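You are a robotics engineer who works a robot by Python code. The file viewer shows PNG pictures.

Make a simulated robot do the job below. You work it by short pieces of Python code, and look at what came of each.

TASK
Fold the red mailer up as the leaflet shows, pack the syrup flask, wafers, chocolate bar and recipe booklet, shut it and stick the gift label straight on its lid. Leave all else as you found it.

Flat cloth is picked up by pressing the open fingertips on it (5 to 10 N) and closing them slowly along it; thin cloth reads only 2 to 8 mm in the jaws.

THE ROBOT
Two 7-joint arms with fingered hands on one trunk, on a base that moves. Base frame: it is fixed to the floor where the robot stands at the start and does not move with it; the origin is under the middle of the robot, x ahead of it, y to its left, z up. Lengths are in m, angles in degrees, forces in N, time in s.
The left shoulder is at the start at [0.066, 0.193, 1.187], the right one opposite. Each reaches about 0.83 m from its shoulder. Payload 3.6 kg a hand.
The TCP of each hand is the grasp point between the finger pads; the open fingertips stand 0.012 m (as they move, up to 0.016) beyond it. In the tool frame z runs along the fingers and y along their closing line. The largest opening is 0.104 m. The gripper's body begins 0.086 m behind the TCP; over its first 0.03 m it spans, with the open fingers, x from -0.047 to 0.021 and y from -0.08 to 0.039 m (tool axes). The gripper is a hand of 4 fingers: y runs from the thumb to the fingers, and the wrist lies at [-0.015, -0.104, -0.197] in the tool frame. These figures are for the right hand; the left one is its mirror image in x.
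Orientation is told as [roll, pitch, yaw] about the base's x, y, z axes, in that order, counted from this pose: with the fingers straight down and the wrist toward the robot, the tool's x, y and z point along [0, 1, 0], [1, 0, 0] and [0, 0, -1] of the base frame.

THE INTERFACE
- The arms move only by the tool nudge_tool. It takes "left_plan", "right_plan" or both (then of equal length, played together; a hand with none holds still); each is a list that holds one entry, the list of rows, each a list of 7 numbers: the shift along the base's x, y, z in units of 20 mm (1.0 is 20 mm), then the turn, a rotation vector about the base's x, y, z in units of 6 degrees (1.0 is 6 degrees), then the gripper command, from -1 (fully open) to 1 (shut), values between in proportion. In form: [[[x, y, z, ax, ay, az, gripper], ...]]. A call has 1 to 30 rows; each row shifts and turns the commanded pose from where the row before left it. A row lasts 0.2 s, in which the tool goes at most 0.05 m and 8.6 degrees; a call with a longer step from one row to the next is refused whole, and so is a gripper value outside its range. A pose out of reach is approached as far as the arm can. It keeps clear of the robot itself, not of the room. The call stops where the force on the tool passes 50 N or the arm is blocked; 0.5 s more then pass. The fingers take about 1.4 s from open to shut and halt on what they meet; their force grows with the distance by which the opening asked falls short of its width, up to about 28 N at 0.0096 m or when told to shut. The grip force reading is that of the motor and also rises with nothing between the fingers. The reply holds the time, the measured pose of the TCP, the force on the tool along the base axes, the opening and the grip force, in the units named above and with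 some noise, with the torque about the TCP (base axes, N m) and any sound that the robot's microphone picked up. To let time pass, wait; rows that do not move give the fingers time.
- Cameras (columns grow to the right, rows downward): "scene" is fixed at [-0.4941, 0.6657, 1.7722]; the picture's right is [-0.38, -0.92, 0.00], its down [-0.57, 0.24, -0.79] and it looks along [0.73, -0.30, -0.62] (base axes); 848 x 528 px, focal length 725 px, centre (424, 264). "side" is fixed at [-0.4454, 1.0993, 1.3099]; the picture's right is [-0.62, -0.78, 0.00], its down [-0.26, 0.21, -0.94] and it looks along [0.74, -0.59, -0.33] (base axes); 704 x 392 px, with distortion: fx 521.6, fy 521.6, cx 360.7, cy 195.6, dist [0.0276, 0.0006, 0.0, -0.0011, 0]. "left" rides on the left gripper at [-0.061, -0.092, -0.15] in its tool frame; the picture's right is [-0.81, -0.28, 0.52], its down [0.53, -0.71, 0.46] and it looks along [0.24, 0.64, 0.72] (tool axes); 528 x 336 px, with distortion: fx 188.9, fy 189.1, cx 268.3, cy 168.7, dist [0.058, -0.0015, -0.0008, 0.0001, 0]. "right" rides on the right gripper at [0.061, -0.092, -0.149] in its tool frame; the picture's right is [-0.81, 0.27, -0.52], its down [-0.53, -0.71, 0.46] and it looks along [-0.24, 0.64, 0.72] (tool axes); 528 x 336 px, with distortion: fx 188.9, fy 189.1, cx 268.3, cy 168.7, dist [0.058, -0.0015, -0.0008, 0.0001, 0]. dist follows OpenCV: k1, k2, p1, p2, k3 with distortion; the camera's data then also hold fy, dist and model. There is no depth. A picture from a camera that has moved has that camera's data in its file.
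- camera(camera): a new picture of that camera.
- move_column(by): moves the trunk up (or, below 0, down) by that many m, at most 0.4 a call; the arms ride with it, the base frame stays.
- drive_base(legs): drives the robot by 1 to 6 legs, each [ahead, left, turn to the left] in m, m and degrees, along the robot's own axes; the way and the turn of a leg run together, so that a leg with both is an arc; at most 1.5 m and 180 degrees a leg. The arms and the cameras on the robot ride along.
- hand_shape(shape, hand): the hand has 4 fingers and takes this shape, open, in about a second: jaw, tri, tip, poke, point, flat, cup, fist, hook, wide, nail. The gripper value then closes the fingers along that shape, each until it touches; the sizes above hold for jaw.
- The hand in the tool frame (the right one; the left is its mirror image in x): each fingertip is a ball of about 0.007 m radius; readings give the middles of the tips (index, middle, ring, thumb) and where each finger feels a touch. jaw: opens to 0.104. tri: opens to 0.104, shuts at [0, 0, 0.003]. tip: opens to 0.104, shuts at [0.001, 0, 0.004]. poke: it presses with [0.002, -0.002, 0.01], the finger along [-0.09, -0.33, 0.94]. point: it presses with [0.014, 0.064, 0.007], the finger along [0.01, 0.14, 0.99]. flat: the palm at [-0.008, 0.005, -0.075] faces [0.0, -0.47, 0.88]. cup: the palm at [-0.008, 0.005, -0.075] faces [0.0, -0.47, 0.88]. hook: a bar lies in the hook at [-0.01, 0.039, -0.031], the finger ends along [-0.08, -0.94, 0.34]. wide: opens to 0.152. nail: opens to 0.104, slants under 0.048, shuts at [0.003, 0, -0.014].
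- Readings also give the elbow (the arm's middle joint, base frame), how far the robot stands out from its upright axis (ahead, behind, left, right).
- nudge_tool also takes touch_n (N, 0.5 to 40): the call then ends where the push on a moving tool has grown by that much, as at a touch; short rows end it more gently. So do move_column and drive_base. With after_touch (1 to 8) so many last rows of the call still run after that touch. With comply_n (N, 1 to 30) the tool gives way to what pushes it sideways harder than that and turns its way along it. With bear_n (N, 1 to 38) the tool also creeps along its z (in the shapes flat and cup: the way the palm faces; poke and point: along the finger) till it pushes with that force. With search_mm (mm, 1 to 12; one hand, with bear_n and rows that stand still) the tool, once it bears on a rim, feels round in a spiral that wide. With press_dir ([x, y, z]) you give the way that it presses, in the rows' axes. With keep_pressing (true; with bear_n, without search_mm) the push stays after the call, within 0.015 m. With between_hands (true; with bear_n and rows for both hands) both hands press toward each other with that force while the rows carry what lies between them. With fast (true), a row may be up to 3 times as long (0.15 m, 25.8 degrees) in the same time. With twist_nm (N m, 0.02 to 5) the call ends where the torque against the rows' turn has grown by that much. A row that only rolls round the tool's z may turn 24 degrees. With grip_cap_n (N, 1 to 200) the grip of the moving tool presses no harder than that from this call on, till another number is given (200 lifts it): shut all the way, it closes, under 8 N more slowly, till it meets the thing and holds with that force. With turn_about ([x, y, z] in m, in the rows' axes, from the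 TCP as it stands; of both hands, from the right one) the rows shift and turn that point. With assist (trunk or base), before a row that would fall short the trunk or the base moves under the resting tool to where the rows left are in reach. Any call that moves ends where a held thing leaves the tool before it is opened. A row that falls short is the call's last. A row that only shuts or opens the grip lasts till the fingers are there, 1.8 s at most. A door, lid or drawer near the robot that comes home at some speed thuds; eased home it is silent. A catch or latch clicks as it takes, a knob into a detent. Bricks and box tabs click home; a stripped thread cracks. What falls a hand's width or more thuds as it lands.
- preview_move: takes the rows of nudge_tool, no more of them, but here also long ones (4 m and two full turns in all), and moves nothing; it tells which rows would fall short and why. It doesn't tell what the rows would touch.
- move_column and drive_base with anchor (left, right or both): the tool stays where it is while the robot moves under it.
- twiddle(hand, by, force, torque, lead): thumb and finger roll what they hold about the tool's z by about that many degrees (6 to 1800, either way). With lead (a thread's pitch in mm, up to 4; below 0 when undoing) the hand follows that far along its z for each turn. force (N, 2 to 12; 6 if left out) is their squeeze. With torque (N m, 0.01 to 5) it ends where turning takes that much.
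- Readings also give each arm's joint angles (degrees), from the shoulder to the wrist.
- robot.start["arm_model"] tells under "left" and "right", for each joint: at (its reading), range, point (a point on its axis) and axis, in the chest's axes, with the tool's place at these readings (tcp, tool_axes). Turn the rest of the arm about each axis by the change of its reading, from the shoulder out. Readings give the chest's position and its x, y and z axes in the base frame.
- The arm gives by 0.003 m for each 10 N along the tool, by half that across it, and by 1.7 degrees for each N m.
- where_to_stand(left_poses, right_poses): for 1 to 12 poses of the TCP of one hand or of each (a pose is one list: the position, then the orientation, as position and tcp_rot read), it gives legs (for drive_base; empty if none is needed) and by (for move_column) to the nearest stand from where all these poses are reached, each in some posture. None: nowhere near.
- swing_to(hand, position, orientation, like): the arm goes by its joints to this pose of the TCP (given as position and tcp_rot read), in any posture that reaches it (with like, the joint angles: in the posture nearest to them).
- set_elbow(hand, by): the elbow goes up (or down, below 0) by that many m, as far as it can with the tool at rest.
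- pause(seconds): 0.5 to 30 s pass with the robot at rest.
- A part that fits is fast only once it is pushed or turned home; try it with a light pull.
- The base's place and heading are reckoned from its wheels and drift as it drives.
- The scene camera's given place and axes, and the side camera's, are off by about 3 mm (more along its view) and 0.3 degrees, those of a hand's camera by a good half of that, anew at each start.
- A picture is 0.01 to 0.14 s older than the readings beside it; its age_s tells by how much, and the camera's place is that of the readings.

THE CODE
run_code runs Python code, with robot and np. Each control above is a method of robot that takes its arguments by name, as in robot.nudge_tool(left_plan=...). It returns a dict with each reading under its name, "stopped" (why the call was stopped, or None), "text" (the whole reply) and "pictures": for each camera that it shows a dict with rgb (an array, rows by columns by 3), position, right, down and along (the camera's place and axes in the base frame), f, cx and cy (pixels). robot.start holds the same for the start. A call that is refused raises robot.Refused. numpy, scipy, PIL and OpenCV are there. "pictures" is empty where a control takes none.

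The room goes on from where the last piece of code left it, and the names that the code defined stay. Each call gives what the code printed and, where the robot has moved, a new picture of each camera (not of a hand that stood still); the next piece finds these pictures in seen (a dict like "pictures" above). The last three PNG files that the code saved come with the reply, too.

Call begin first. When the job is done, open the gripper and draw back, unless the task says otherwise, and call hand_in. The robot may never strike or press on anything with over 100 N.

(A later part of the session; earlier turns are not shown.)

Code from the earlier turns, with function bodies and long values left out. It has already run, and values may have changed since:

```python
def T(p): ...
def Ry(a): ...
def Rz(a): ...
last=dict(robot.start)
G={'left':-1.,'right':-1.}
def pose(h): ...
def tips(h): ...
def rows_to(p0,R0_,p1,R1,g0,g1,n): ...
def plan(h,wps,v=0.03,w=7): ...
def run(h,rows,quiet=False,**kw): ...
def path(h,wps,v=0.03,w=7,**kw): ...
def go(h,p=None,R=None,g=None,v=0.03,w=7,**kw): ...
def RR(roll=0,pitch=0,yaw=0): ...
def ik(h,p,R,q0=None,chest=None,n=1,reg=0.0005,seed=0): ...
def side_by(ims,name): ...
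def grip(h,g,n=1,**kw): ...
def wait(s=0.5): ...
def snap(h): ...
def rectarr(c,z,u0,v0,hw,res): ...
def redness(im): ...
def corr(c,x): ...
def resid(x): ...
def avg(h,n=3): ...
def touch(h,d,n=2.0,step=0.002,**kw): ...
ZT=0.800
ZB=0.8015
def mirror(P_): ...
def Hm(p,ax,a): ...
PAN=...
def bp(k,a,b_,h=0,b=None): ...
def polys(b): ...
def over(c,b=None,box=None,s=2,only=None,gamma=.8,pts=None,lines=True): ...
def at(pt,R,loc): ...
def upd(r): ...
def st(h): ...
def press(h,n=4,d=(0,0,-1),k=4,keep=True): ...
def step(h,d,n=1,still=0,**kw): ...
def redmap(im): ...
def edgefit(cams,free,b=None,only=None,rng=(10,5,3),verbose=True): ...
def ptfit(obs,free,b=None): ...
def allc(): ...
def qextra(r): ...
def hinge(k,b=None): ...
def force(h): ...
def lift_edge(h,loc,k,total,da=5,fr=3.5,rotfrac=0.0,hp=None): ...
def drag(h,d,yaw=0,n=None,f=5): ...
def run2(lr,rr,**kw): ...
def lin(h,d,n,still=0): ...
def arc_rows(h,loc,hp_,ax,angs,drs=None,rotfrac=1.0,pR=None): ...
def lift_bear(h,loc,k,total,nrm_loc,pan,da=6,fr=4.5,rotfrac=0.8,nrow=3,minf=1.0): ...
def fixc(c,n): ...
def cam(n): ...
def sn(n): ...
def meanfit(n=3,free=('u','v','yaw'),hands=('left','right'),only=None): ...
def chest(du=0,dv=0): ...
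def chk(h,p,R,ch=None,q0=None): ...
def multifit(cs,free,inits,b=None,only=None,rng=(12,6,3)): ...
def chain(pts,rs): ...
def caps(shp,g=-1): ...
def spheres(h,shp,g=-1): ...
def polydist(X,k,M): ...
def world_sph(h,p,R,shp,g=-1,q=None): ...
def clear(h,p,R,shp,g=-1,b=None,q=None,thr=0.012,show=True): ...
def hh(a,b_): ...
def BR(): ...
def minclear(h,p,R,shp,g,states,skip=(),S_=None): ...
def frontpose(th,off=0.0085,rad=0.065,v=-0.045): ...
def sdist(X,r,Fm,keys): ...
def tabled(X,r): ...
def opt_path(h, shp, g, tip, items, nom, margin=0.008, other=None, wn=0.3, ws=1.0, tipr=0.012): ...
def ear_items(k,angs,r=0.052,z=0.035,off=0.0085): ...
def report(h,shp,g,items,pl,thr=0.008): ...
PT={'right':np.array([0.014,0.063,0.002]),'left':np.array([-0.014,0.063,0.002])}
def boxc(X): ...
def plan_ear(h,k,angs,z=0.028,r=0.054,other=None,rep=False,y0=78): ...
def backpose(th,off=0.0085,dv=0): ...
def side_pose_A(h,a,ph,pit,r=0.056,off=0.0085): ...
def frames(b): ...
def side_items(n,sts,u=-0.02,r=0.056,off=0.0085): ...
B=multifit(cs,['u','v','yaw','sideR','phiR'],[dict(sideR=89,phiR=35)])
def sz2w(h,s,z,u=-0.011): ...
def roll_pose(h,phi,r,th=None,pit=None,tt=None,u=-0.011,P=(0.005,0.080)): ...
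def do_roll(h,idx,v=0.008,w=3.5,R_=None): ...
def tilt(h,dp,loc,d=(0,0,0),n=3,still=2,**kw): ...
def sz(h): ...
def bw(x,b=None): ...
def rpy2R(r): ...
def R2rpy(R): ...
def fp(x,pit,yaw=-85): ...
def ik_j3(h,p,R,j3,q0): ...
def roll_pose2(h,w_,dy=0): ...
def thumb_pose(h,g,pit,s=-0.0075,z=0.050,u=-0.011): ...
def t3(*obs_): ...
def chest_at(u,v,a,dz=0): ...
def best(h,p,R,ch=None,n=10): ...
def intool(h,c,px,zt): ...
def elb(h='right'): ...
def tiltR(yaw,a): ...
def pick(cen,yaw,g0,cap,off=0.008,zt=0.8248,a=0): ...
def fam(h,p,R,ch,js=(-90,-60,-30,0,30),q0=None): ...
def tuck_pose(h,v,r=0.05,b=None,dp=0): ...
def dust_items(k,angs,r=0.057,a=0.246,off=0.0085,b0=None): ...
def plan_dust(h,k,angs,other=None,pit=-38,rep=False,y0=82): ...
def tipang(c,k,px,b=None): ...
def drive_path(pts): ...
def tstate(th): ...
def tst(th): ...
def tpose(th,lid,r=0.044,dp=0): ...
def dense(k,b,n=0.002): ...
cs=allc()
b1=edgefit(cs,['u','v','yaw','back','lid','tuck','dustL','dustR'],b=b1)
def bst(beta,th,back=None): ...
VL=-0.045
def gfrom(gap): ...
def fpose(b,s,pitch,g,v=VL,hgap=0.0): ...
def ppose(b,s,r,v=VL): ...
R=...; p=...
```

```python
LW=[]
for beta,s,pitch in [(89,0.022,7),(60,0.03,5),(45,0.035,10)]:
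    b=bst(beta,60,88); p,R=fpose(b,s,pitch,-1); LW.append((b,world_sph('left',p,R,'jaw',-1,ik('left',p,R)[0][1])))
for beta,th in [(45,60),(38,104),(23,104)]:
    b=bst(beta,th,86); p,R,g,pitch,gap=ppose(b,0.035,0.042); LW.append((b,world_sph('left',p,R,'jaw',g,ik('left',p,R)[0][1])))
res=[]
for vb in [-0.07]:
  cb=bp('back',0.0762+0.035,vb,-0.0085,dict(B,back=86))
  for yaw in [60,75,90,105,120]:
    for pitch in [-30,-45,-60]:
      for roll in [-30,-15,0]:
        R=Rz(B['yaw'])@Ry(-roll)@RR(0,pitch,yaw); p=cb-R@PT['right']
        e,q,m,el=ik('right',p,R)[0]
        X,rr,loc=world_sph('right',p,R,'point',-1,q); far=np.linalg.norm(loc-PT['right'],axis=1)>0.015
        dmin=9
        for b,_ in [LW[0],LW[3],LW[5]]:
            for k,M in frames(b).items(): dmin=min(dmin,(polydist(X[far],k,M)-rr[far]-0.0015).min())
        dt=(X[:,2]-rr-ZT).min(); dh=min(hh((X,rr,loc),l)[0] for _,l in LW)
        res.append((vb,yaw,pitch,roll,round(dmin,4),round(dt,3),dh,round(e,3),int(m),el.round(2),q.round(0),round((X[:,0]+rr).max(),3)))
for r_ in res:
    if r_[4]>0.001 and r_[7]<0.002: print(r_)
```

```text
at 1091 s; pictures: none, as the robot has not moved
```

```python
for r_ in res: print(r_)
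```

```text
loat64(0.096), 3, array([-0.15, -0.54,  1.15]), array([-63., 144.,  19.,  95., 109.,  61., -11.]), np.float64(0.022))
(-0.07, 60, -60, -30, np.float64(-0.01), np.float64(-0.004), np.float64(0.119), np.float64(0.144), 3, array([-0.15, -0.54,  1.15]), array([-63., 144.,  19.,  96., 110.,  58.,  13.]), np.float64(0.019))
(-0.07, 60, -60, -15, np.float64(-0.01), np.float64(-0.029), np.float64(0.122), np.float64(0.272), 3, array([-0.15, -0.54,  1.15]), array([-63., 144.,  20.,  96., 110.,  59.,  -0.]), np.float64(0.019))
(-0.07, 60, -60, 0, np.float64(-0.01), np.float64(-0.052), np.float64(0.123), np.float64(0.392), 3, array([-0.15, -0.54,  1.15]), array([-63., 144.,  20.,  94., 108.,  60., -11.]), np.float64(0.024))
(-0.07, 75, -30, -30, np.float64(-0.0093), np.float64(0.021), np.float64(0.125), np.float64(0.0), 3, array([-0.15, -0.56,  1.16]), array([-63., 139.,  32.,  74.,  42.,  44.,  71.]), np.float64(0.068))
(-0.07, 75, -30, -15, np.float64(-0.0093), np.float64(0.026), np.float64(0.123), np.float64(0.0), 4, array([-0.16, -0.58,  1.16]), array([-62., 136.,  33.,  82.,  53.,  37.,  46.]), np.float64(0.057))
(-0.07, 75, -30, 0, np.float64(-0.0095), np.float64(0.027), np.float64(0.115), np.float64(0.0), 4, array([-0.16, -0.58,  1.16]), array([-61., 135.,  32.,  87.,  70.,  36.,  15.]), np.float64(0.044))
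(-0.07, 75, -45, -30, np.float64(-0.0094), np.float64(0.003), np.float64(0.127), np.float64(0.084), 3, array([-0.15, -0.54,  1.15]), array([-63., 144.,  20.,  80.,  77.,  54.,  43.]), np.float64(0.054))
(-0.07, 75, -45, -15, np.float64(-0.0094), np.float64(0.006), np.float64(0.127), np.float64(0.102), 3, array([-0.15, -0.54,  1.15]), array([-63., 144.,  20.,  82.,  83.,  55.,  24.]), np.float64(0.048))
(-0.07, 75, -45, 0, np.float64(-0.0094), np.float64(0.002), np.float64(0.125), np.float64(0.134), 3, array([-0.15, -0.54,  1.15]), array([-63., 144.,  19.,  83.,  87.,  56.,   6.]), np.float64(0.041))
(-0.07, 75, -60, -30, np.float64(-0.0095), np.float64(-0.037), np.float64(0.13), np.float64(0.296), 3, array([-0.15, -0.54,  1.15]), array([-63., 144.,  19.,  88.,  93.,  55.,  27.]), np.float64(0.041))
(-0.07, 75, -60, -15, np.float64(-0.0095), np.float64(-0.046), np.float64(0.13), np.float64(0.363), 3, array([-0.15, -0.54,  1.15]), array([-63., 144.,  20.,  87.,  93.,  56.,  13.]), np.float64(0.04))
(-0.07, 75, -60, 0, np.float64(-0.0095), np.float64(-0.052), np.float64(0.13), np.float64(0.422), 3, array([-0.15, -0.54,  1.15]), array([-63., 144.,  20.,  86.,  92.,  56.,   1.]), np.float64(0.042))
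(-0.07, 90, -30, -30, np.float64(-0.0008), np.float64(0.01), np.float64(0.131), np.float64(0.202), 3, array([-0.14, -0.54,  1.16]), array([-63., 144.,  28.,  68.,  43.,  52.,  67.]), np.float64(0.121))
(-0.07, 90, -30, -15, np.float64(-0.0032), np.float64(0.02), np.float64(0.13), np.float64(0.104), 3, array([-0.14, -0.54,  1.16]), array([-63., 144.,  28.,  68.,  46.,  52.,  52.]), np.float64(0.105))
(-0.07, 90, -30, 0, np.float64(-0.0056), np.float64(0.027), np.float64(0.125), np.float64(0.008), 3, array([-0.14, -0.54,  1.16]), array([-63., 144.,  27.,  69.,  51.,  52.,  36.]), np.float64(0.084))
(-0.07, 90, -45, -30, np.float64(-0.0056), np.float64(-0.012), np.float64(0.131), np.float64(0.321), 3, array([-0.15, -0.54,  1.16]), array([-63., 144.,  22.,  75.,  65.,  53.,  49.]), np.float64(0.087))
(-0.07, 90, -45, -15, np.float64(-0.0053), np.float64(0.0), np.float64(0.131), np.float64(0.287), 3, array([-0.15, -0.54,  1.16]), array([-63., 144.,  23.,  75.,  66.,  53.,  34.]), np.float64(0.087))
(-0.07, 90, -45, 0, np.float64(-0.0048), np.float64(0.002), np.float64(0.131), np.float64(0.25), 3, array([-0.15, -0.54,  1.16]), array([-63., 144.,  23.,  75.,  67.,  53.,  20.]), np.float64(0.082))
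(-0.07, 90, -60, -30, np.float64(-0.0095), np.float64(-0.071), np.float64(0.131), np.float64(0.494), 3, array([-0.15, -0.54,  1.15]), array([-63., 144.,  21.,  82.,  81.,  54.,  36.]), np.float64(0.063))
(-0.07, 90, -60, -15, np.float64(-0.0085), np.float64(-0.063), np.float64(0.131), np.float64(0.51), 3, array([-0.15, -0.54,  1.15]), array([-63., 144.,  22.,  81.,  78.,  54.,  24.]), np.float64(0.069))
(-0.07, 90, -60, 0, np.float64(-0.0041), np.float64(-0.052), np.float64(0.131), np.float64(0.511), 3, array([-0.15, -0.54,  1.16]), array([-63., 144.,  23.,  79.,  76.,  54.,  12.]), np.float64(0.083))
(-0.07, 105, -30, -30, np.float64(0.0081), np.float64(0.001), np.float64(0.131), np.float64(0.455), 3, array([-0.14, -0.54,  1.16]), array([-63., 144.,  30.,  66.,  37.,  52.,  63.]), np.float64(0.176))
(-0.07, 105, -30, -15, np.float64(0.0062), np.float64(0.015), np.float64(0.131), np.float64(0.334), 3, array([-0.14, -0.54,  1.16]), array([-63., 144.,  32.,  65.,  34.,  51.,  53.]), np.float64(0.166))
(-0.07, 105, -30, 0, np.float64(0.004), np.float64(0.027), np.float64(0.124), np.float64(0.201), 3, array([-0.14, -0.54,  1.16]), array([-63., 144.,  33.,  65.,  33.,  51.,  43.]), np.float64(0.147))
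(-0.07, 105, -45, -30, np.float64(0.0046), np.float64(-0.045), np.float64(0.131), np.float64(0.567), 3, array([-0.15, -0.54,  1.16]), array([-63., 144.,  25.,  72.,  56.,  52.,  51.]), np.float64(0.145))
(-0.07, 105, -45, -15, np.float64(0.0058), np.float64(-0.015), np.float64(0.131), np.float64(0.498), 3, array([-0.14, -0.54,  1.16]), array([-63., 144.,  27.,  71.,  52.,  52.,  40.]), np.float64(0.151))
(-0.07, 105, -45, 0, np.float64(0.0047), np.float64(0.002), np.float64(0.132), np.float64(0.413), 3, array([-0.14, -0.54,  1.16]), array([-63., 144.,  28.,  69.,  50.,  52.,  29.]), np.float64(0.149))
(-0.07, 105, -60, -30, np.float64(-0.0039), np.float64(-0.103), np.float64(0.131), np.float64(0.713), 3, array([-0.15, -0.54,  1.16]), array([-63., 144.,  23.,  78.,  70.,  53.,  42.]), np.float64(0.111))
(-0.07, 105, -60, -15, np.float64(0.0031), np.float64(-0.08), np.float64(0.132), np.float64(0.69), 3, array([-0.15, -0.54,  1.16]), array([-63., 144.,  25.,  76.,  66.,  52.,  31.]), np.float64(0.133))
(-0.07, 105, -60, 0, np.float64(0.0052), np.float64(-0.052), np.float64(0.132), np.float64(0.645), 3, array([-0.14, -0.54,  1.16]), array([-63., 144.,  26.,  74.,  61.,  52.,  21.]), np.float64(0.149))
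(-0.07, 120, -30, -30, np.float64(0.0108), np.float64(-0.012), np.float64(0.132), np.float64(0.864), 3, array([-0.14, -0.53,  1.16]), array([-63., 144.,  51.,  68., 161., -45., -87.]), np.float64(0.226))
(-0.07, 120, -30, -15, np.float64(0.0092), np.float64(0.011), np.float64(0.132), np.float64(0.563), 3, array([-0.14, -0.54,  1.16]), array([-63., 144.,  36.,  64.,  24.,  51.,  52.]), np.float64(0.221))
(-0.07, 120, -30, 0, np.float64(0.0069), np.float64(0.027), np.float64(0.123), np.float64(0.406), 3, array([-0.14, -0.53,  1.16]), array([-63., 144.,  39.,  63.,  18.,  50.,  45.]), np.float64(0.204))
(-0.07, 120, -45, -30, np.float64(0.01), np.float64(-0.074), np.float64(0.132), np.float64(0.812), 3, array([-0.14, -0.54,  1.16]), array([-63., 144.,  28.,  70.,  47.,  52.,  51.]), np.float64(0.198))
(-0.07, 120, -45, -15, np.float64(0.0094), np.float64(-0.03), np.float64(0.132), np.float64(0.717), 3, array([-0.14, -0.54,  1.16]), array([-63., 144.,  31.,  68.,  41.,  51.,  42.]), np.float64(0.21))
(-0.07, 120, -45, 0, np.float64(0.0081), np.float64(0.002), np.float64(0.132), np.float64(0.598), 3, array([-0.14, -0.54,  1.16]), array([-63., 144.,  34.,  67.,  34.,  51.,  34.]), np.float64(0.21))
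(-0.07, 120, -60, -30, np.float64(0.0059), np.float64(-0.131), np.float64(0.132), np.float64(0.939), 3, array([-0.15, -0.54,  1.16]), array([-63., 144.,  25.,  76.,  61.,  53.,  45.]), np.float64(0.164))
(-0.07, 120, -60, -15, np.float64(0.0091), np.float64(-0.095), np.float64(0.132), np.float64(0.886), 3, array([-0.14, -0.54,  1.16]), array([-63., 144.,  28.,  73.,  54.,  52.,  36.]), np.float64(0.191))
(-0.07, 120, -60, 0, np.float64(0.0089), np.float64(-0.052), np.float64(0.132), np.float64(0.806), 3, array([-0.14, -0.54,  1.16]), array([-63., 144.,  31.,  70.,  46.,  51.,  27.]), np.float64(0.209))
at 1091 s; pictures: none, as the robot has not moved
```

```python
res=[]
for vb,zb in [(-0.075,0.05),(-0.075,0.035)]:
  cb=bp('back',0.0762+zb,vb,-0.0085,dict(B,back=86))
  for yaw in [30,45,60,75]:
    for pitch in [-20,-10,0,10]:
      for roll in [-30,-15,0]:
        R=Rz(B['yaw'])@Ry(-roll)@RR(0,pitch,yaw); p=cb-R@PT['right']
        X,rr,loc=world_sph('right',p,R,'point',-1); far=np.linalg.norm(loc-PT['right'],axis=1)>0.015
        dmin=9
        for b,_ in [LW[3],LW[5]]:
            for k,M in frames(b).items(): dmin=min(dmin,(polydist(X[far],k,M)-rr[far]-0.0015).min())
        if dmin<-0.001: continue
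        e,q,m,el=ik('right',p,R)[0]
        X,rr,loc=world_sph('right',p,R,'point',-1,q)
        dt=(X[:,2]-rr-ZT).min(); dh=min(hh((X,rr,loc),l)[0] for _,l in LW[3:])
        print(vb,zb,'y',yaw,'p',pitch,'r',roll,'d %.4f tab %.3f hh %.3f err %.3f m %d'%(dmin,dt,dh,e,m),el.round(2),q.round(0),'umax %.3f'%(X[:,0]+rr).max())
```

```text
-0.075 0.05 y 30 p 10 r -30 d 0.0016 tab 0.046 hh 0.039 err 0.000 m 3 [-0.14 -0.53  1.2 ] [-55. 143.  61.  81. 114. -59.  28.] umax 0.084
-0.075 0.05 y 45 p 10 r -30 d 0.0025 tab 0.046 hh 0.070 err 0.000 m 4 [-0.14 -0.54  1.19] [-58. 143.  61.  74. 124. -59.   3.] umax 0.109
-0.075 0.05 y 60 p 10 r -30 d 0.0037 tab 0.045 hh 0.103 err 0.001 m 3 [-0.14 -0.53  1.17] [-63. 144.  65.  64. 131. -64. -20.] umax 0.138
-0.075 0.05 y 75 p 0 r -30 d 0.0013 tab 0.045 hh 0.116 err 0.000 m 3 [-0.14 -0.53  1.17] [-63. 143.  55.  60. 155. -59. -51.] umax 0.144
-0.075 0.05 y 75 p 10 r -30 d 0.0063 tab 0.045 hh 0.114 err 0.103 m 3 [-0.14 -0.53  1.17] [-63. 144.  62.  61. 141. -62. -41.] umax 0.169
-0.075 0.05 y 75 p 10 r -15 d -0.0007 tab 0.045 hh 0.099 err 0.000 m 6 [-0.15 -0.55  1.19] [-59. 140.  60.  75. 129. -52. -34.] umax 0.116
-0.075 0.035 y 75 p 0 r -30 d -0.0004 tab 0.030 hh 0.124 err 0.020 m 3 [-0.14 -0.53  1.16] [-63. 144.  52.  61. 159. -56. -53.] umax 0.143
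-0.075 0.035 y 75 p 10 r -30 d 0.0031 tab 0.030 hh 0.123 err 0.126 m 3 [-0.14 -0.53  1.17] [-63. 144.  59.  62. 143. -59. -43.] umax 0.168
at 1091 s; pictures: none, as the robot has not moved
```

```python
VL=-0.03
b=dict(B)
pA,RA=fpose(b,0.022,7,-1,v=VL,hgap=0.007)
p0,R_=pose('left')
w1=(p0+np.array([-0.005,0,0.025]),Rz(B['yaw'])@RR(0,-45,0),-1.)
w2=(np.array([-0.07,pA[1],1.115]),Rz(B['yaw'])@RR(0,-10,0),-1.)
w3=(pA+[0,0,0.075],RA,-1.)
for w in [w1,w2,w3,(pA+[0,0,0.04],RA,-1),(pA+[0,0,0.02],RA,-1),(pA,RA,-1)]:
    print(w[0].round(3)); o=clear('left',w[0],w[1],'jaw',w[2],thr=0.03)
print(robot.preview_move(left_plan=[plan('left',[w1,w2,w3,(pA,RA,-1.)],v=0.05,w=8)])['text'])
```

```text
[-0.093 -0.202  1.103]
     
[-0.07  -0.188  1.115]
     
[-0.033 -0.188  1.092]
     
[-0.033 -0.188  1.057]
     lid:15@(-6,59,4) tuck:15@(11,59,4)
[-0.033 -0.188  1.037]
     lid:7@(-6,59,4) tuck:7@(11,59,4)
[-0.033 -0.188  1.017]
     lid:7@(-6,59,4) tuck:8@(11,57,-19)
every row is in reach
left fingertips at the last pose, as now bent (base frame): [[0.518, 0.245, 1.009], [0.513, 0.262, 1.009], [0.51, 0.278, 1.013], [0.463, 0.235, 1.017]]
at 1091 s; pictures: scene, side
```

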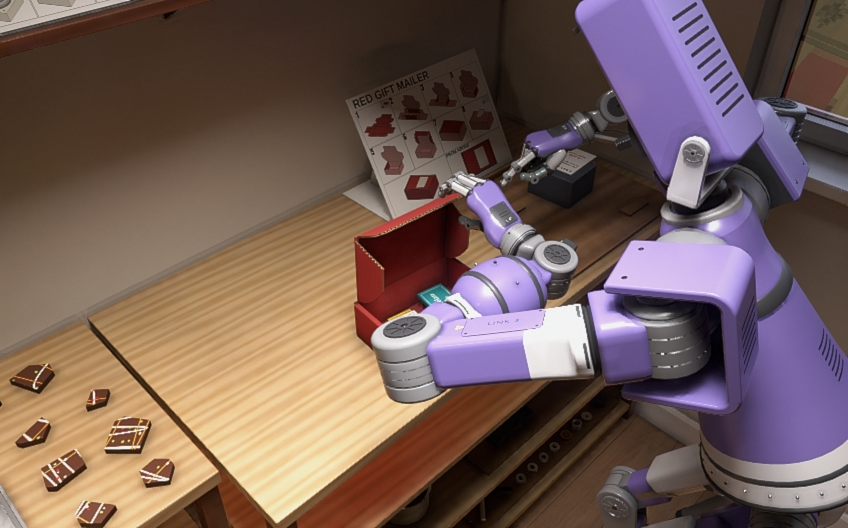

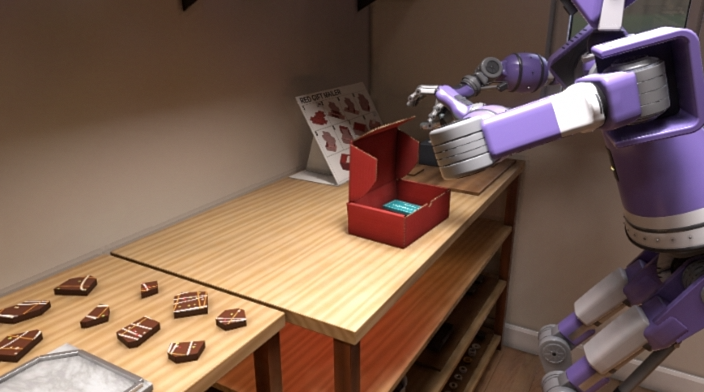

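```python
print('right cam',T(cs[1]['position']).round(3))
allw=[w1,w2,w3,(pA,RA,-1.)]
for beta,s,pitch in [(75,0.025,7),(60,0.03,8),(45,0.035,11)]:
    p,R=fpose(bst(beta,60,89),s,pitch,-1,v=VL); allw.append((p,R,-1.))
for beta,th in [(45,60),(45,75),(43,90),(40,104),(30,104),(23,104)]:
    p,R,g,pitch,gap=ppose(bst(beta,th,87),0.035,0.044,v=VL); allw.append((p,R,g))
for beta,pitch,g in [(22,-10,-0.3),(10,-10,-0.5),(0,-10,-0.5)]:
    p,R=fpose(bst(beta,90,88),0.035,pitch,g,v=VL); allw.append((p,R,g))
print(robot.preview_move(left_plan=[plan('left',allw,v=1,w=90)])['text'])
r=path('left',[w1,w2,w3],v=0.025,w=6)
r=go('left',pA,RA,v=0.012); wait(0.5); st('left')
cs=allc(); b1=edgefit(cs,['u','v','yaw','back','lid','tuck'],b=dict(B))
side_by([over(cs[1],b1,box=(100,0,330,220),s=3.5,pts=tips('left')),over(cs[0],b1,box=(150,100,450,336),s=3)],'a.png')
```

```text
right cam [-0.179 -0.523  1.104]
every row is in reach
left fingertips at the last pose, as now bent (base frame): [[0.407, 0.212, 0.883], [0.402, 0.228, 0.883], [0.397, 0.244, 0.888], [0.352, 0.202, 0.875]]
L [-0.0314 -0.1877  1.0917] [ 0.   7.4 -5.4] F [-0.  -1.1 -0.5] w 0.0948 gf 0.1 t  j [118  14 -70  92  67 -93  52]
L [-0.0336 -0.1881  1.017 ] [ 0.3  6.9 -5.3] F [ 0.4 -0.3  0.7] w 0.0948 gf 0.0 t  j [112  17 -76  96  61 -87  56]
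L [-0.0336 -0.1882  1.0169] [ 0.3  7.  -5.3] F [-0.2 -0.4 -0.4] w 0.0948 gf 0.1 t  j [112  17 -76  96  61 -87  56]
fit {'u': -0.0658, 'v': -0.1565, 'yaw': -4.6, 'back': 85.4, 'lid': 6.8, 'tuck': 58.9} n [240, 370, 246, 383] med 0.77
at 1098 s; pictures: scene, left, side, a.png
```

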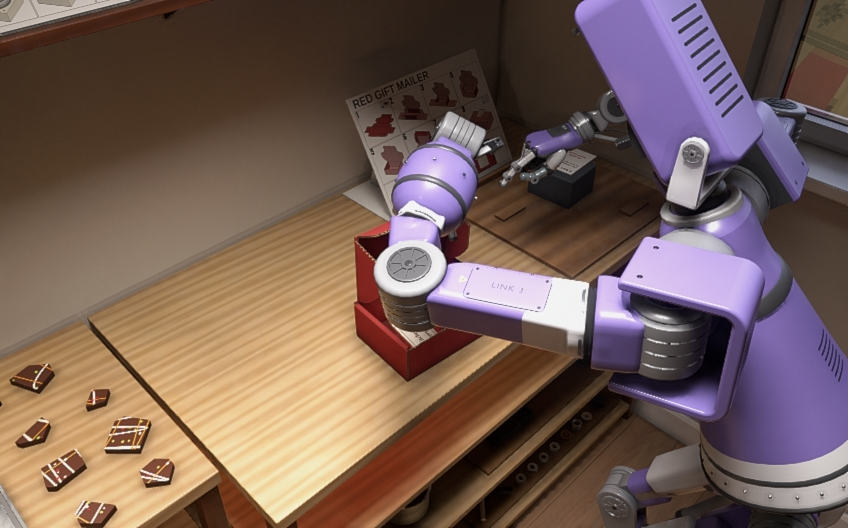

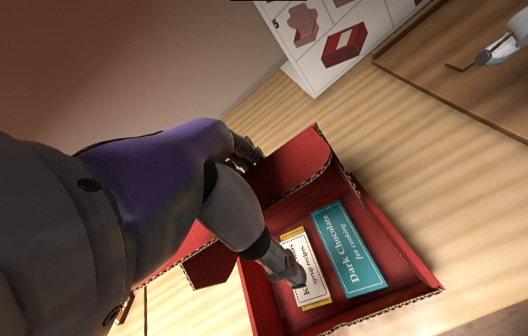

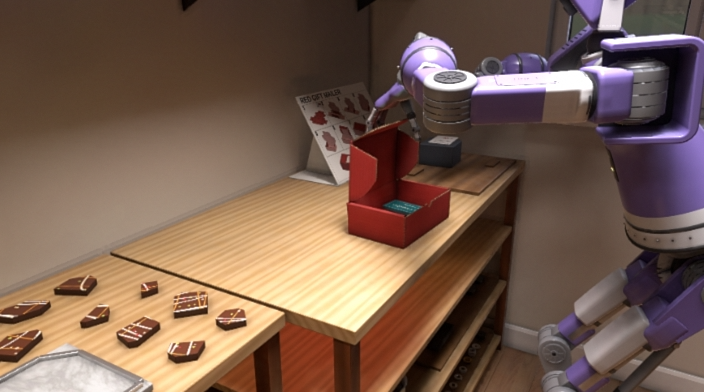

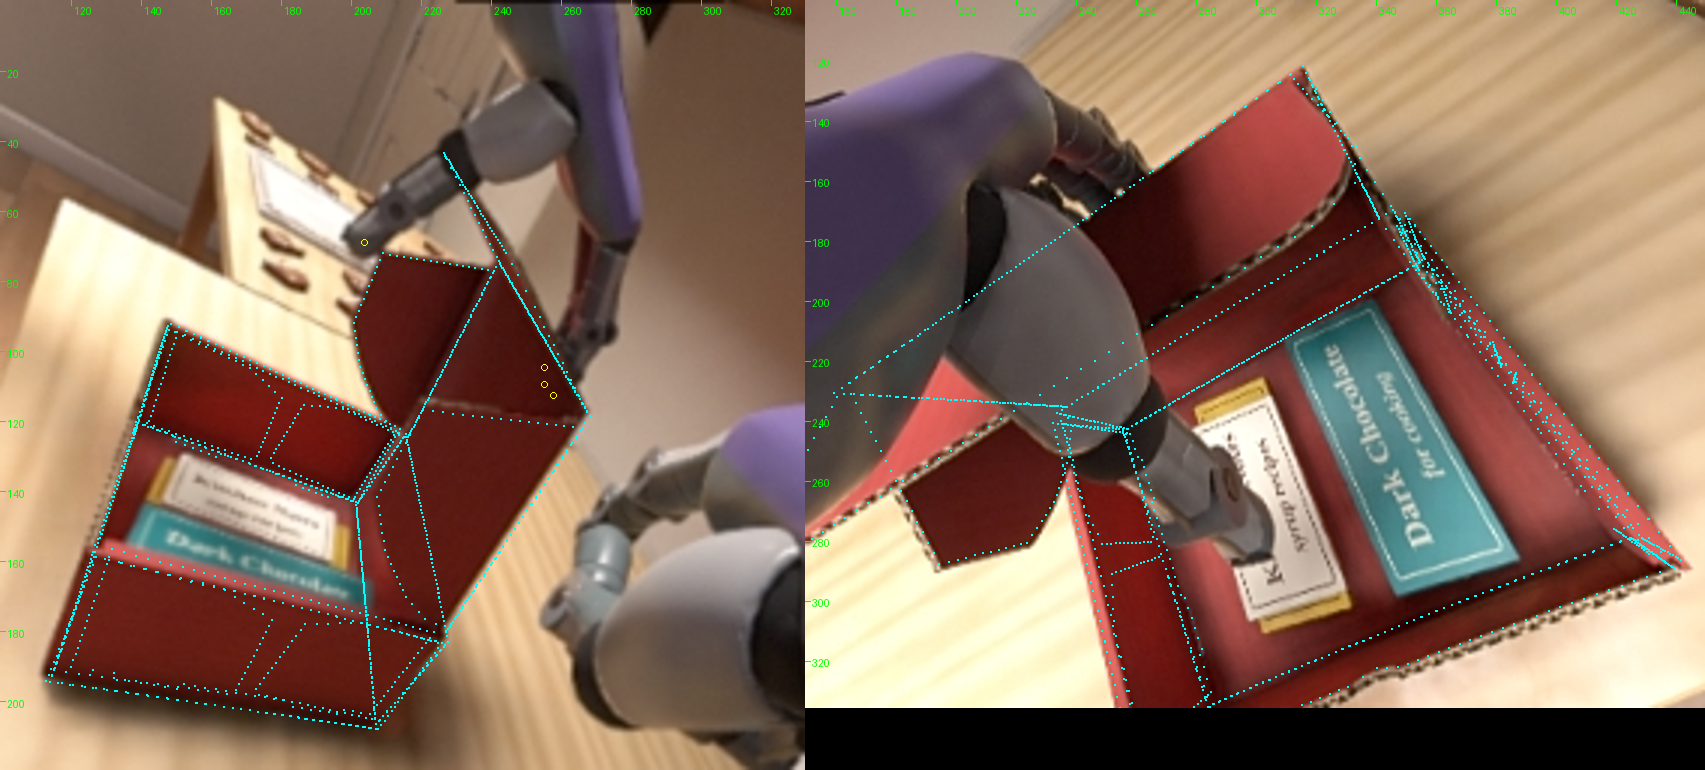

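```python
B.update(b1)
w=[]
for beta,s,pitch,back in [(85,0.022,7,87),(77,0.025,7,88),(69,0.028,8,89),(60,0.03,8,89)]:
    p,R=fpose(bst(beta,60,back),s,pitch,-1,v=VL); w.append((p,R,-1.))
r=path('left',w,v=0.008,w=3); wait(0.6); st('left')
cs=allc(); b1=edgefit(cs,['u','v','yaw','back','lid','tuck','front'],b=bst(60,60,89)); b1=edgefit(cs,['u','v','yaw','back','lid','tuck','front','dustL','dustR'],b=b1)
side_by([over(cs[1],b1,box=(100,0,330,220),s=3.5,pts=tips('left')),over(cs[3],b1,box=(320,100,480,260),s=4.8)],'a.png')
```

```text
L [-0.0994 -0.1826  0.9981] [-0.3  7.6 -4.2] F [ 1.1 -0.   0.5] w 0.0946 gf 0.1 t [[-0.006, 0.0443, 0.0087], None, None, None] j [109  23 -77 114  60 -91  67]
L [-0.0993 -0.1825  0.9985] [-0.2  7.6 -4.2] F [ 1.2 -0.6  1.5] w 0.0946 gf 0.0 t [[-0.005, 0.0465, 0.0072], None, None, None] j [109  23 -77 113  60 -91  67]
fit {'u': -0.074, 'v': -0.1559, 'yaw': -6.1, 'back': 92.2, 'lid': 24.3, 'tuck': 56.1, 'front': 88.4} n [269, 364, 173, 345] med 0.95
fit {'u': -0.0738, 'v': -0.1559, 'yaw': -6.0, 'back': 92.5, 'lid': 24.1, 'tuck': 56.0, 'front': 88.3, 'dustL': 86.4, 'dustR': 86.5} n [272, 364, 174, 346] med 0.95
at 1104 s; pictures: scene, left, side, a.png
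```

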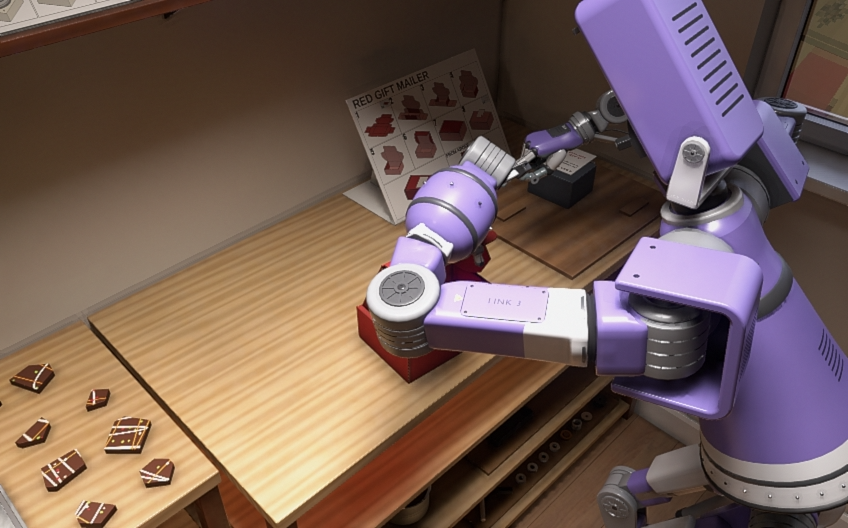

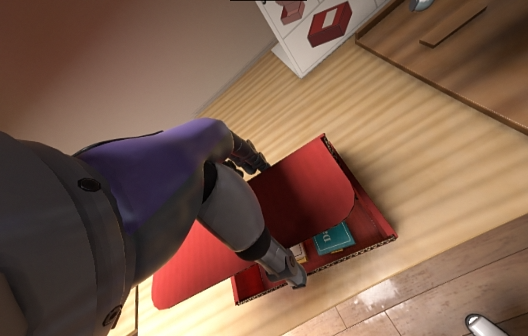

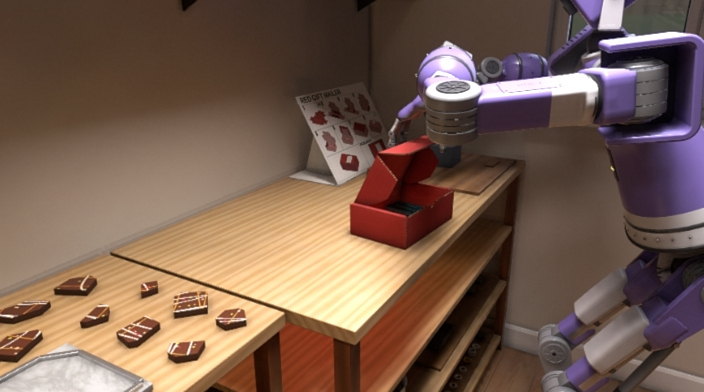

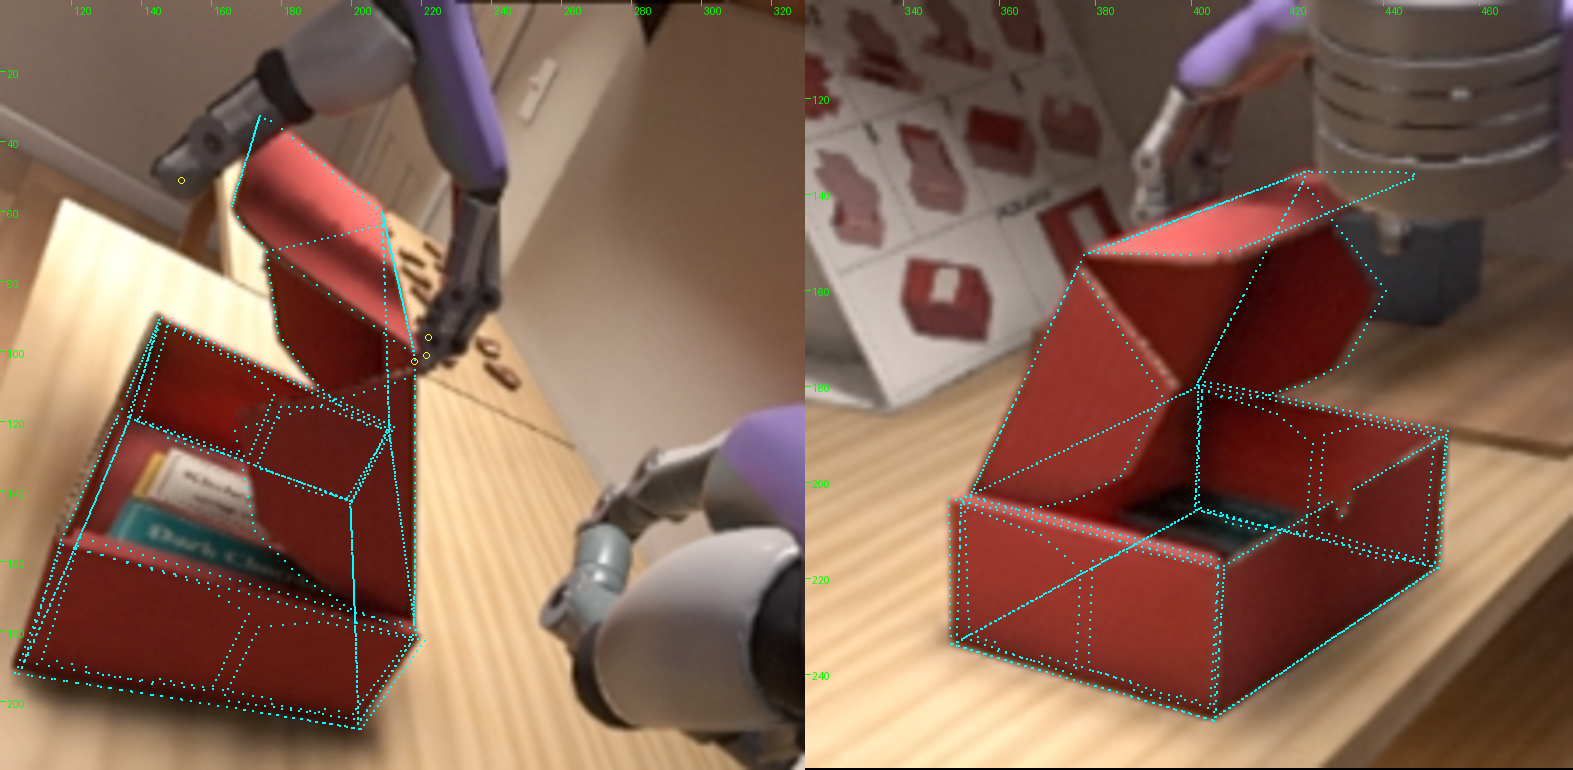

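```python
B.update(b1)
side_by([over(cs[1],b1,box=(130,80,240,200),s=6,lines=False,gamma=0.55),over(cs[0],b1,box=(290,120,410,260),s=5,lines=False,gamma=0.55),over(cs[3],b1,box=(340,140,420,230),s=8,lines=False,gamma=0.6)],'a.png')
```

```text
at 1104 s; pictures: a.png
```

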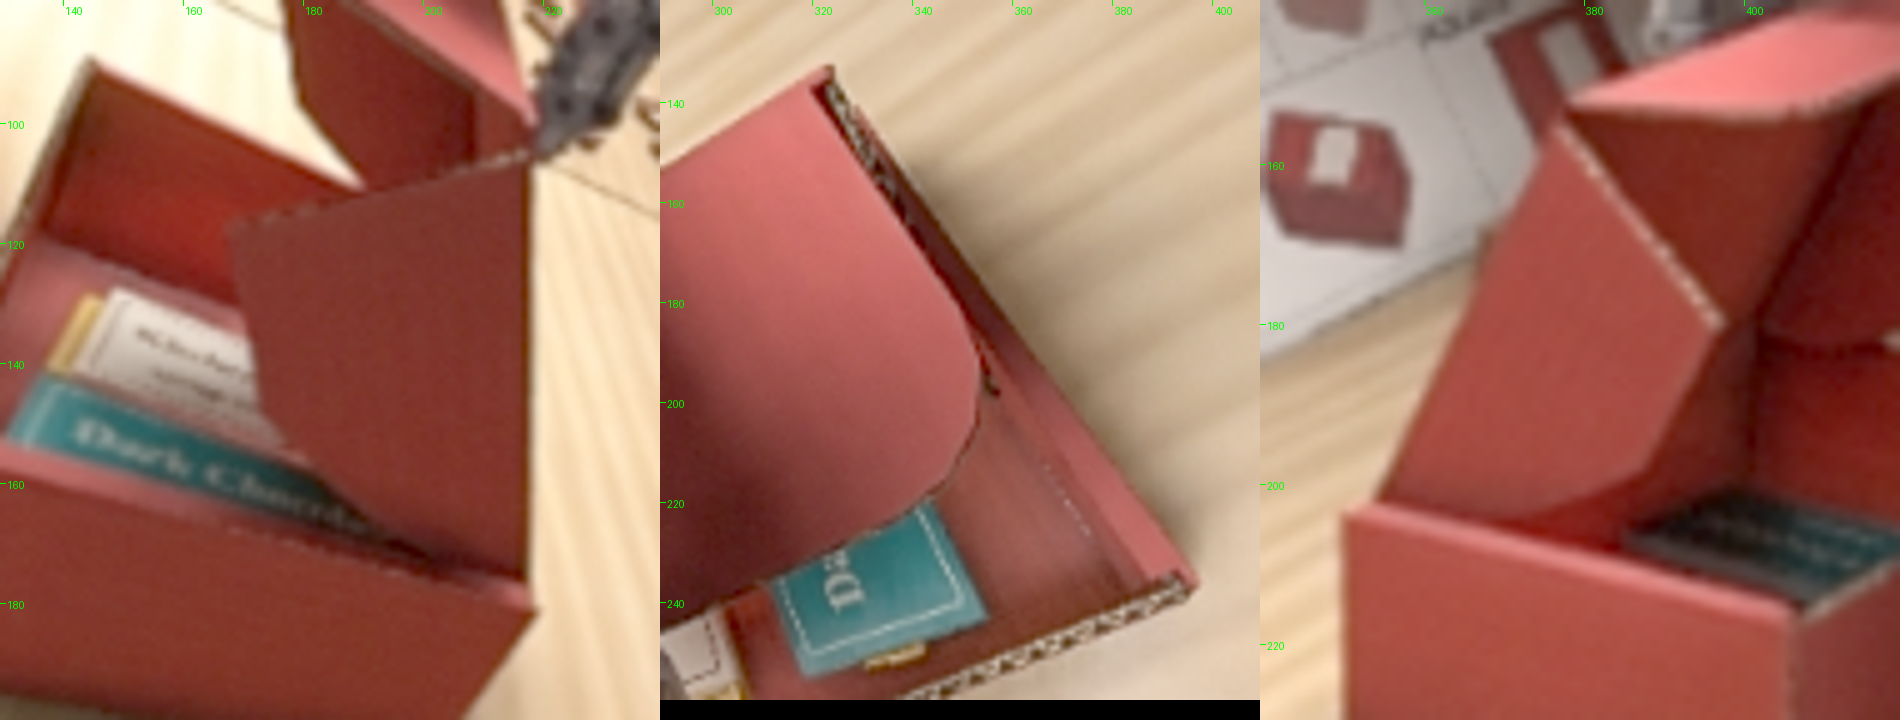

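```python
B.update(dustL=92,dustR=92)
def lidloc(b):
    Mi=np.linalg.inv(frames(b)['lid']); Mt=np.linalg.inv(frames(b)['tuck']); t=tips('left')
    print('beta %.1f theta %.1f'%(180-b['back']-b['lid'],b['tuck']),'fingers s,v,h',[np.round((Mi@np.r_[x,1])[:3]*[-1,1,1]+[0.303,0,0],4).tolist() for x in t[:3]],'thumb r,v,h',np.round((Mt@np.r_[t[3],1])[:3]-[0.303,0,0],4))
lidloc(B)
w=[]
for beta,s,pitch,back in [(55,0.031,8,91),(50,0.033,9,91),(45,0.035,10,91)]:
    p,R=fpose(bst(beta,57,back),s,pitch,-1,v=VL); w.append((p,R,-1.))
r=path('left',w,v=0.008,w=3); wait(0.6); st('left')
cs=allc(); b1=edgefit(cs,['u','v','yaw','back','lid','tuck','front'],b=bst(46,57,92)); b1=edgefit(cs,['u','v','yaw','back','lid','tuck','front'],b=b1); lidloc(b1)
side_by([over(cs[1],b1,box=(80,0,310,220),s=3.5,pts=tips('left')),over(cs[3],b1,box=(320,100,480,260),s=4.8)],'a.png')
```

```text
beta 63.5 theta 56.0 fingers s,v,h [[0.0316, -0.0341, -0.0061], [0.0357, -0.0158, -0.0138], [0.0325, 0.0006, -0.0166]] thumb r,v,h [ 0.0867 -0.032   0.0182]
L [-0.1335 -0.1793  0.9792] [ 0.3 10.  -5.8] F [ 1.  -0.5  1.5] w 0.0949 gf 0.1 t [[-0.0059, 0.0448, 0.0101], None, None, None] j [107  25 -78 120  60 -92  69]
L [-0.1337 -0.1796  0.9793] [ 0.3 10.  -5.8] F [ 1.1 -0.1  1.3] w 0.0946 gf 0.1 t [[-0.0052, 0.0469, 0.0092], None, None, None] j [107  25 -78 120  60 -92  68]
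fit {'u': -0.0837, 'v': -0.1569, 'yaw': -7.0, 'back': 91.7, 'lid': 41.8, 'tuck': 54.9, 'front': 87.5} n [214, 316, 94, 326] med 0.79
fit {'u': -0.0837, 'v': -0.1568, 'yaw': -7.0, 'back': 91.7, 'lid': 41.8, 'tuck': 54.9, 'front': 87.5} n [210, 317, 94, 326] med 0.77
beta 46.5 theta 54.9 fingers s,v,h [[0.0363, -0.0324, -0.0072], [0.0426, -0.016, -0.0128], [0.0405, 0.0004, -0.0167]] thumb r,v,h [ 0.0769 -0.0308 -0.0126]
at 1110 s; pictures: scene, left, side, a.png
```

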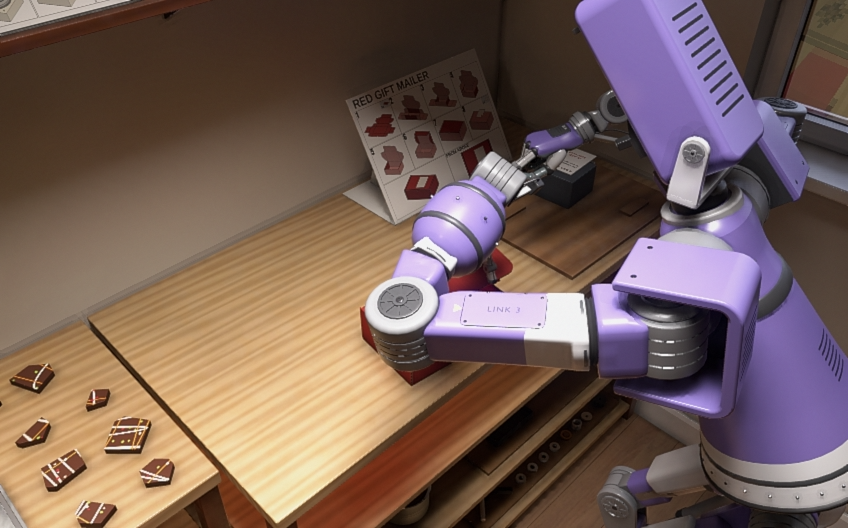

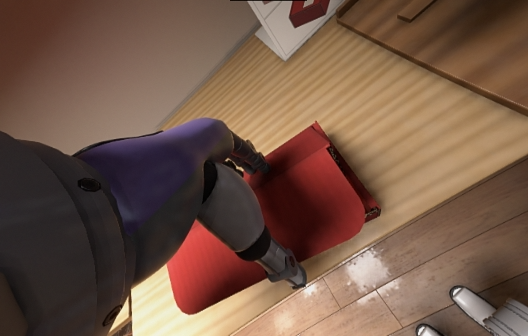

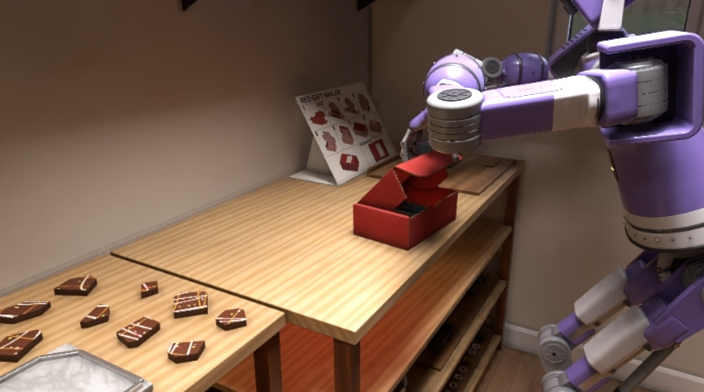

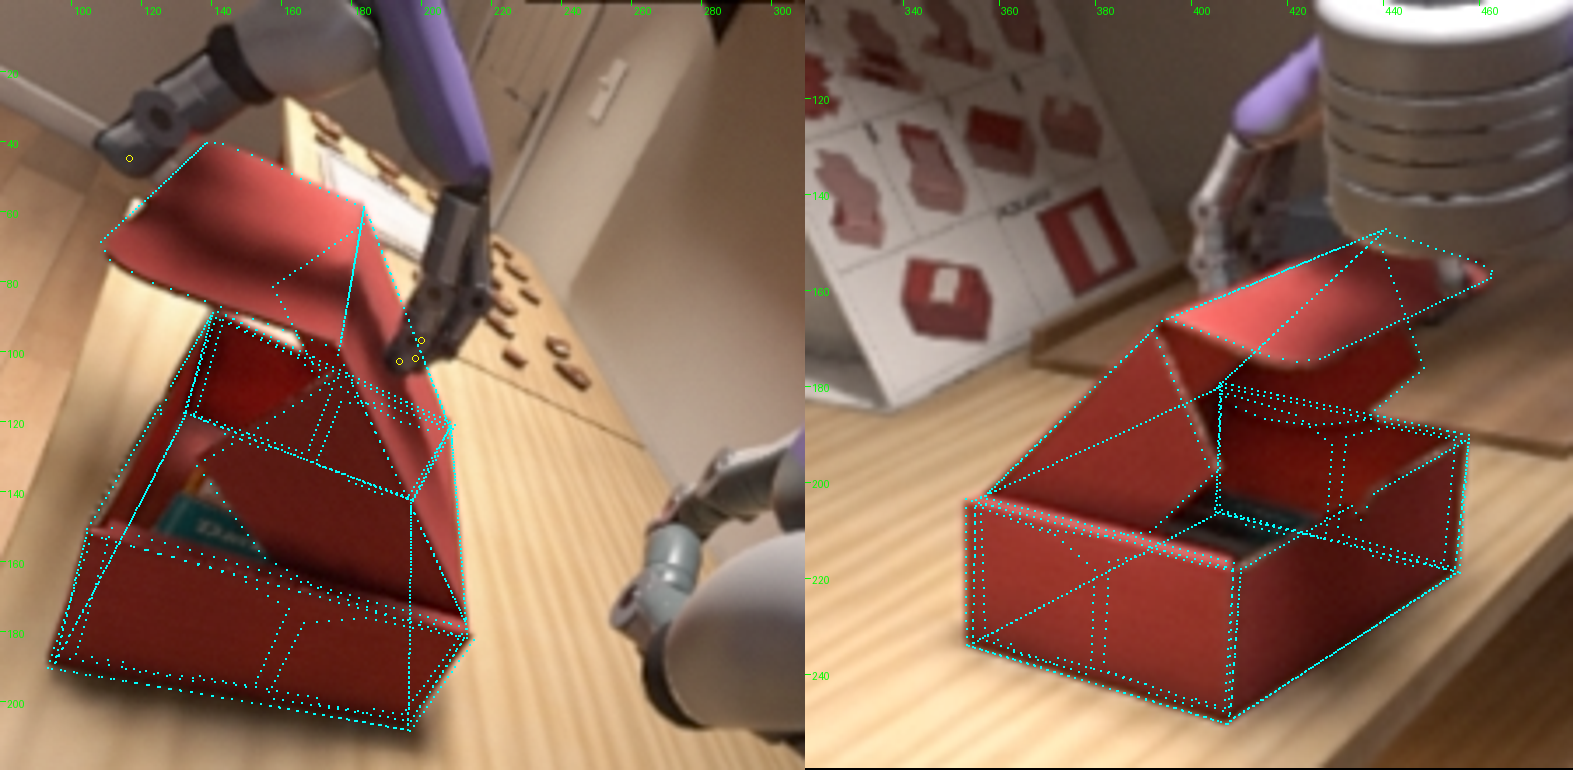

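```python
B.update(b1); print(last['left_fingertips'])
b=dict(B); p,R,g,pitch,gap=ppose(b,0.037,0.045,v=VL); print(p,pitch,gap,g)
pa,Ra=fpose(b,0.037,pitch+5,-0.8,v=VL); pb,Rb=fpose(b,0.037,pitch+5,g,v=VL)
allw=[(pa,Ra,-0.8),(pb,Rb,g),(p,R,g)]
for beta,th in [(45,75),(43,90),(40,104),(30,104),(23,104)]:
    p_,R_,g_,_,_=ppose(bst(beta,th,89),0.037,0.044,v=VL); allw.append((p_,R_,g_))
for beta,pt,g_ in [(22,-10,-0.3),(10,-10,-0.5),(0,-10,-0.5)]:
    p_,R_=fpose(bst(beta,90,88),0.035,pt,g_,v=VL); allw.append((p_,R_,g_))
t=robot.preview_move(left_plan=[plan('left',allw,v=1,w=90)])['text']; print(t)
rows=[]
p0,R_=pose('left')
rows=rows_to(p0,R_,pa,Ra,G['left'],-0.8,4)+rows_to(pa,Ra,pb,Rb,-0.8,g,8)+rows_to(pb,Rb,p,R,g,g,3)+[[0,0,0,0,0,0,g]]*2
r=run('left',rows); print(last['left_fingertips'])
cs=allc(); b1=edgefit(cs,['u','v','yaw','back','lid','tuck','front'],b=B); b1=edgefit(cs,['u','v','yaw','back','lid','tuck','front'],b=b1); lidloc(b1)
side_by([over(cs[1],b1,box=(80,0,310,220),s=3.5,pts=tips('left')),over(cs[3],b1,box=(320,100,480,260),s=4.8)],'a.png')
```

```text
[[-0.0047, 0.0499, 0.0047], [0.0115, 0.0587, 0.004], [0.0279, 0.0597, -0.0004], [-0.0007, -0.0604, 0.0012]]
[-0.1218 -0.1823  0.9812] 16.437481904814636 0.08068503073000338 -0.2824044371154497
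every row is in reach
left fingertips at the last pose, as now bent (base frame): [[0.41, 0.208, 0.886], [0.414, 0.227, 0.889], [0.41, 0.243, 0.893], [0.303, 0.187, 0.872]]
L [-0.122  -0.1822  0.9816] [-0.1 16.5 -7.6] F [ 1.2 -0.3  0.8] w 0.0689 gf 0.0 t [None, [0.0074, 0.0407, 0.0124], None, None] j [108  22 -77 110  67 -92  62]
[[-0.0066, 0.0405, 0.0039], [0.0111, 0.0412, 0.0031], [0.0272, 0.041, 0.0001], [0.0005, -0.0411, 0.002]]
fit {'u': -0.0831, 'v': -0.1564, 'yaw': -6.9, 'back': 92.2, 'lid': 41.4, 'tuck': 55.0, 'front': 88.3} n [211, 323, 191, 321] med 0.70
fit {'u': -0.0831, 'v': -0.1564, 'yaw': -6.9, 'back': 92.2, 'lid': 41.4, 'tuck': 55.0, 'front': 88.4} n [209, 323, 191, 321] med 0.70
beta 46.4 theta 55.0 fingers s,v,h [[0.0369, -0.0374, -0.0086], [0.0373, -0.0197, -0.0098], [0.0358, -0.0036, -0.0124]] thumb r,v,h [ 0.0448 -0.0294 -0.011 ]
at 1116 s; pictures: scene, left, side, a.png
```

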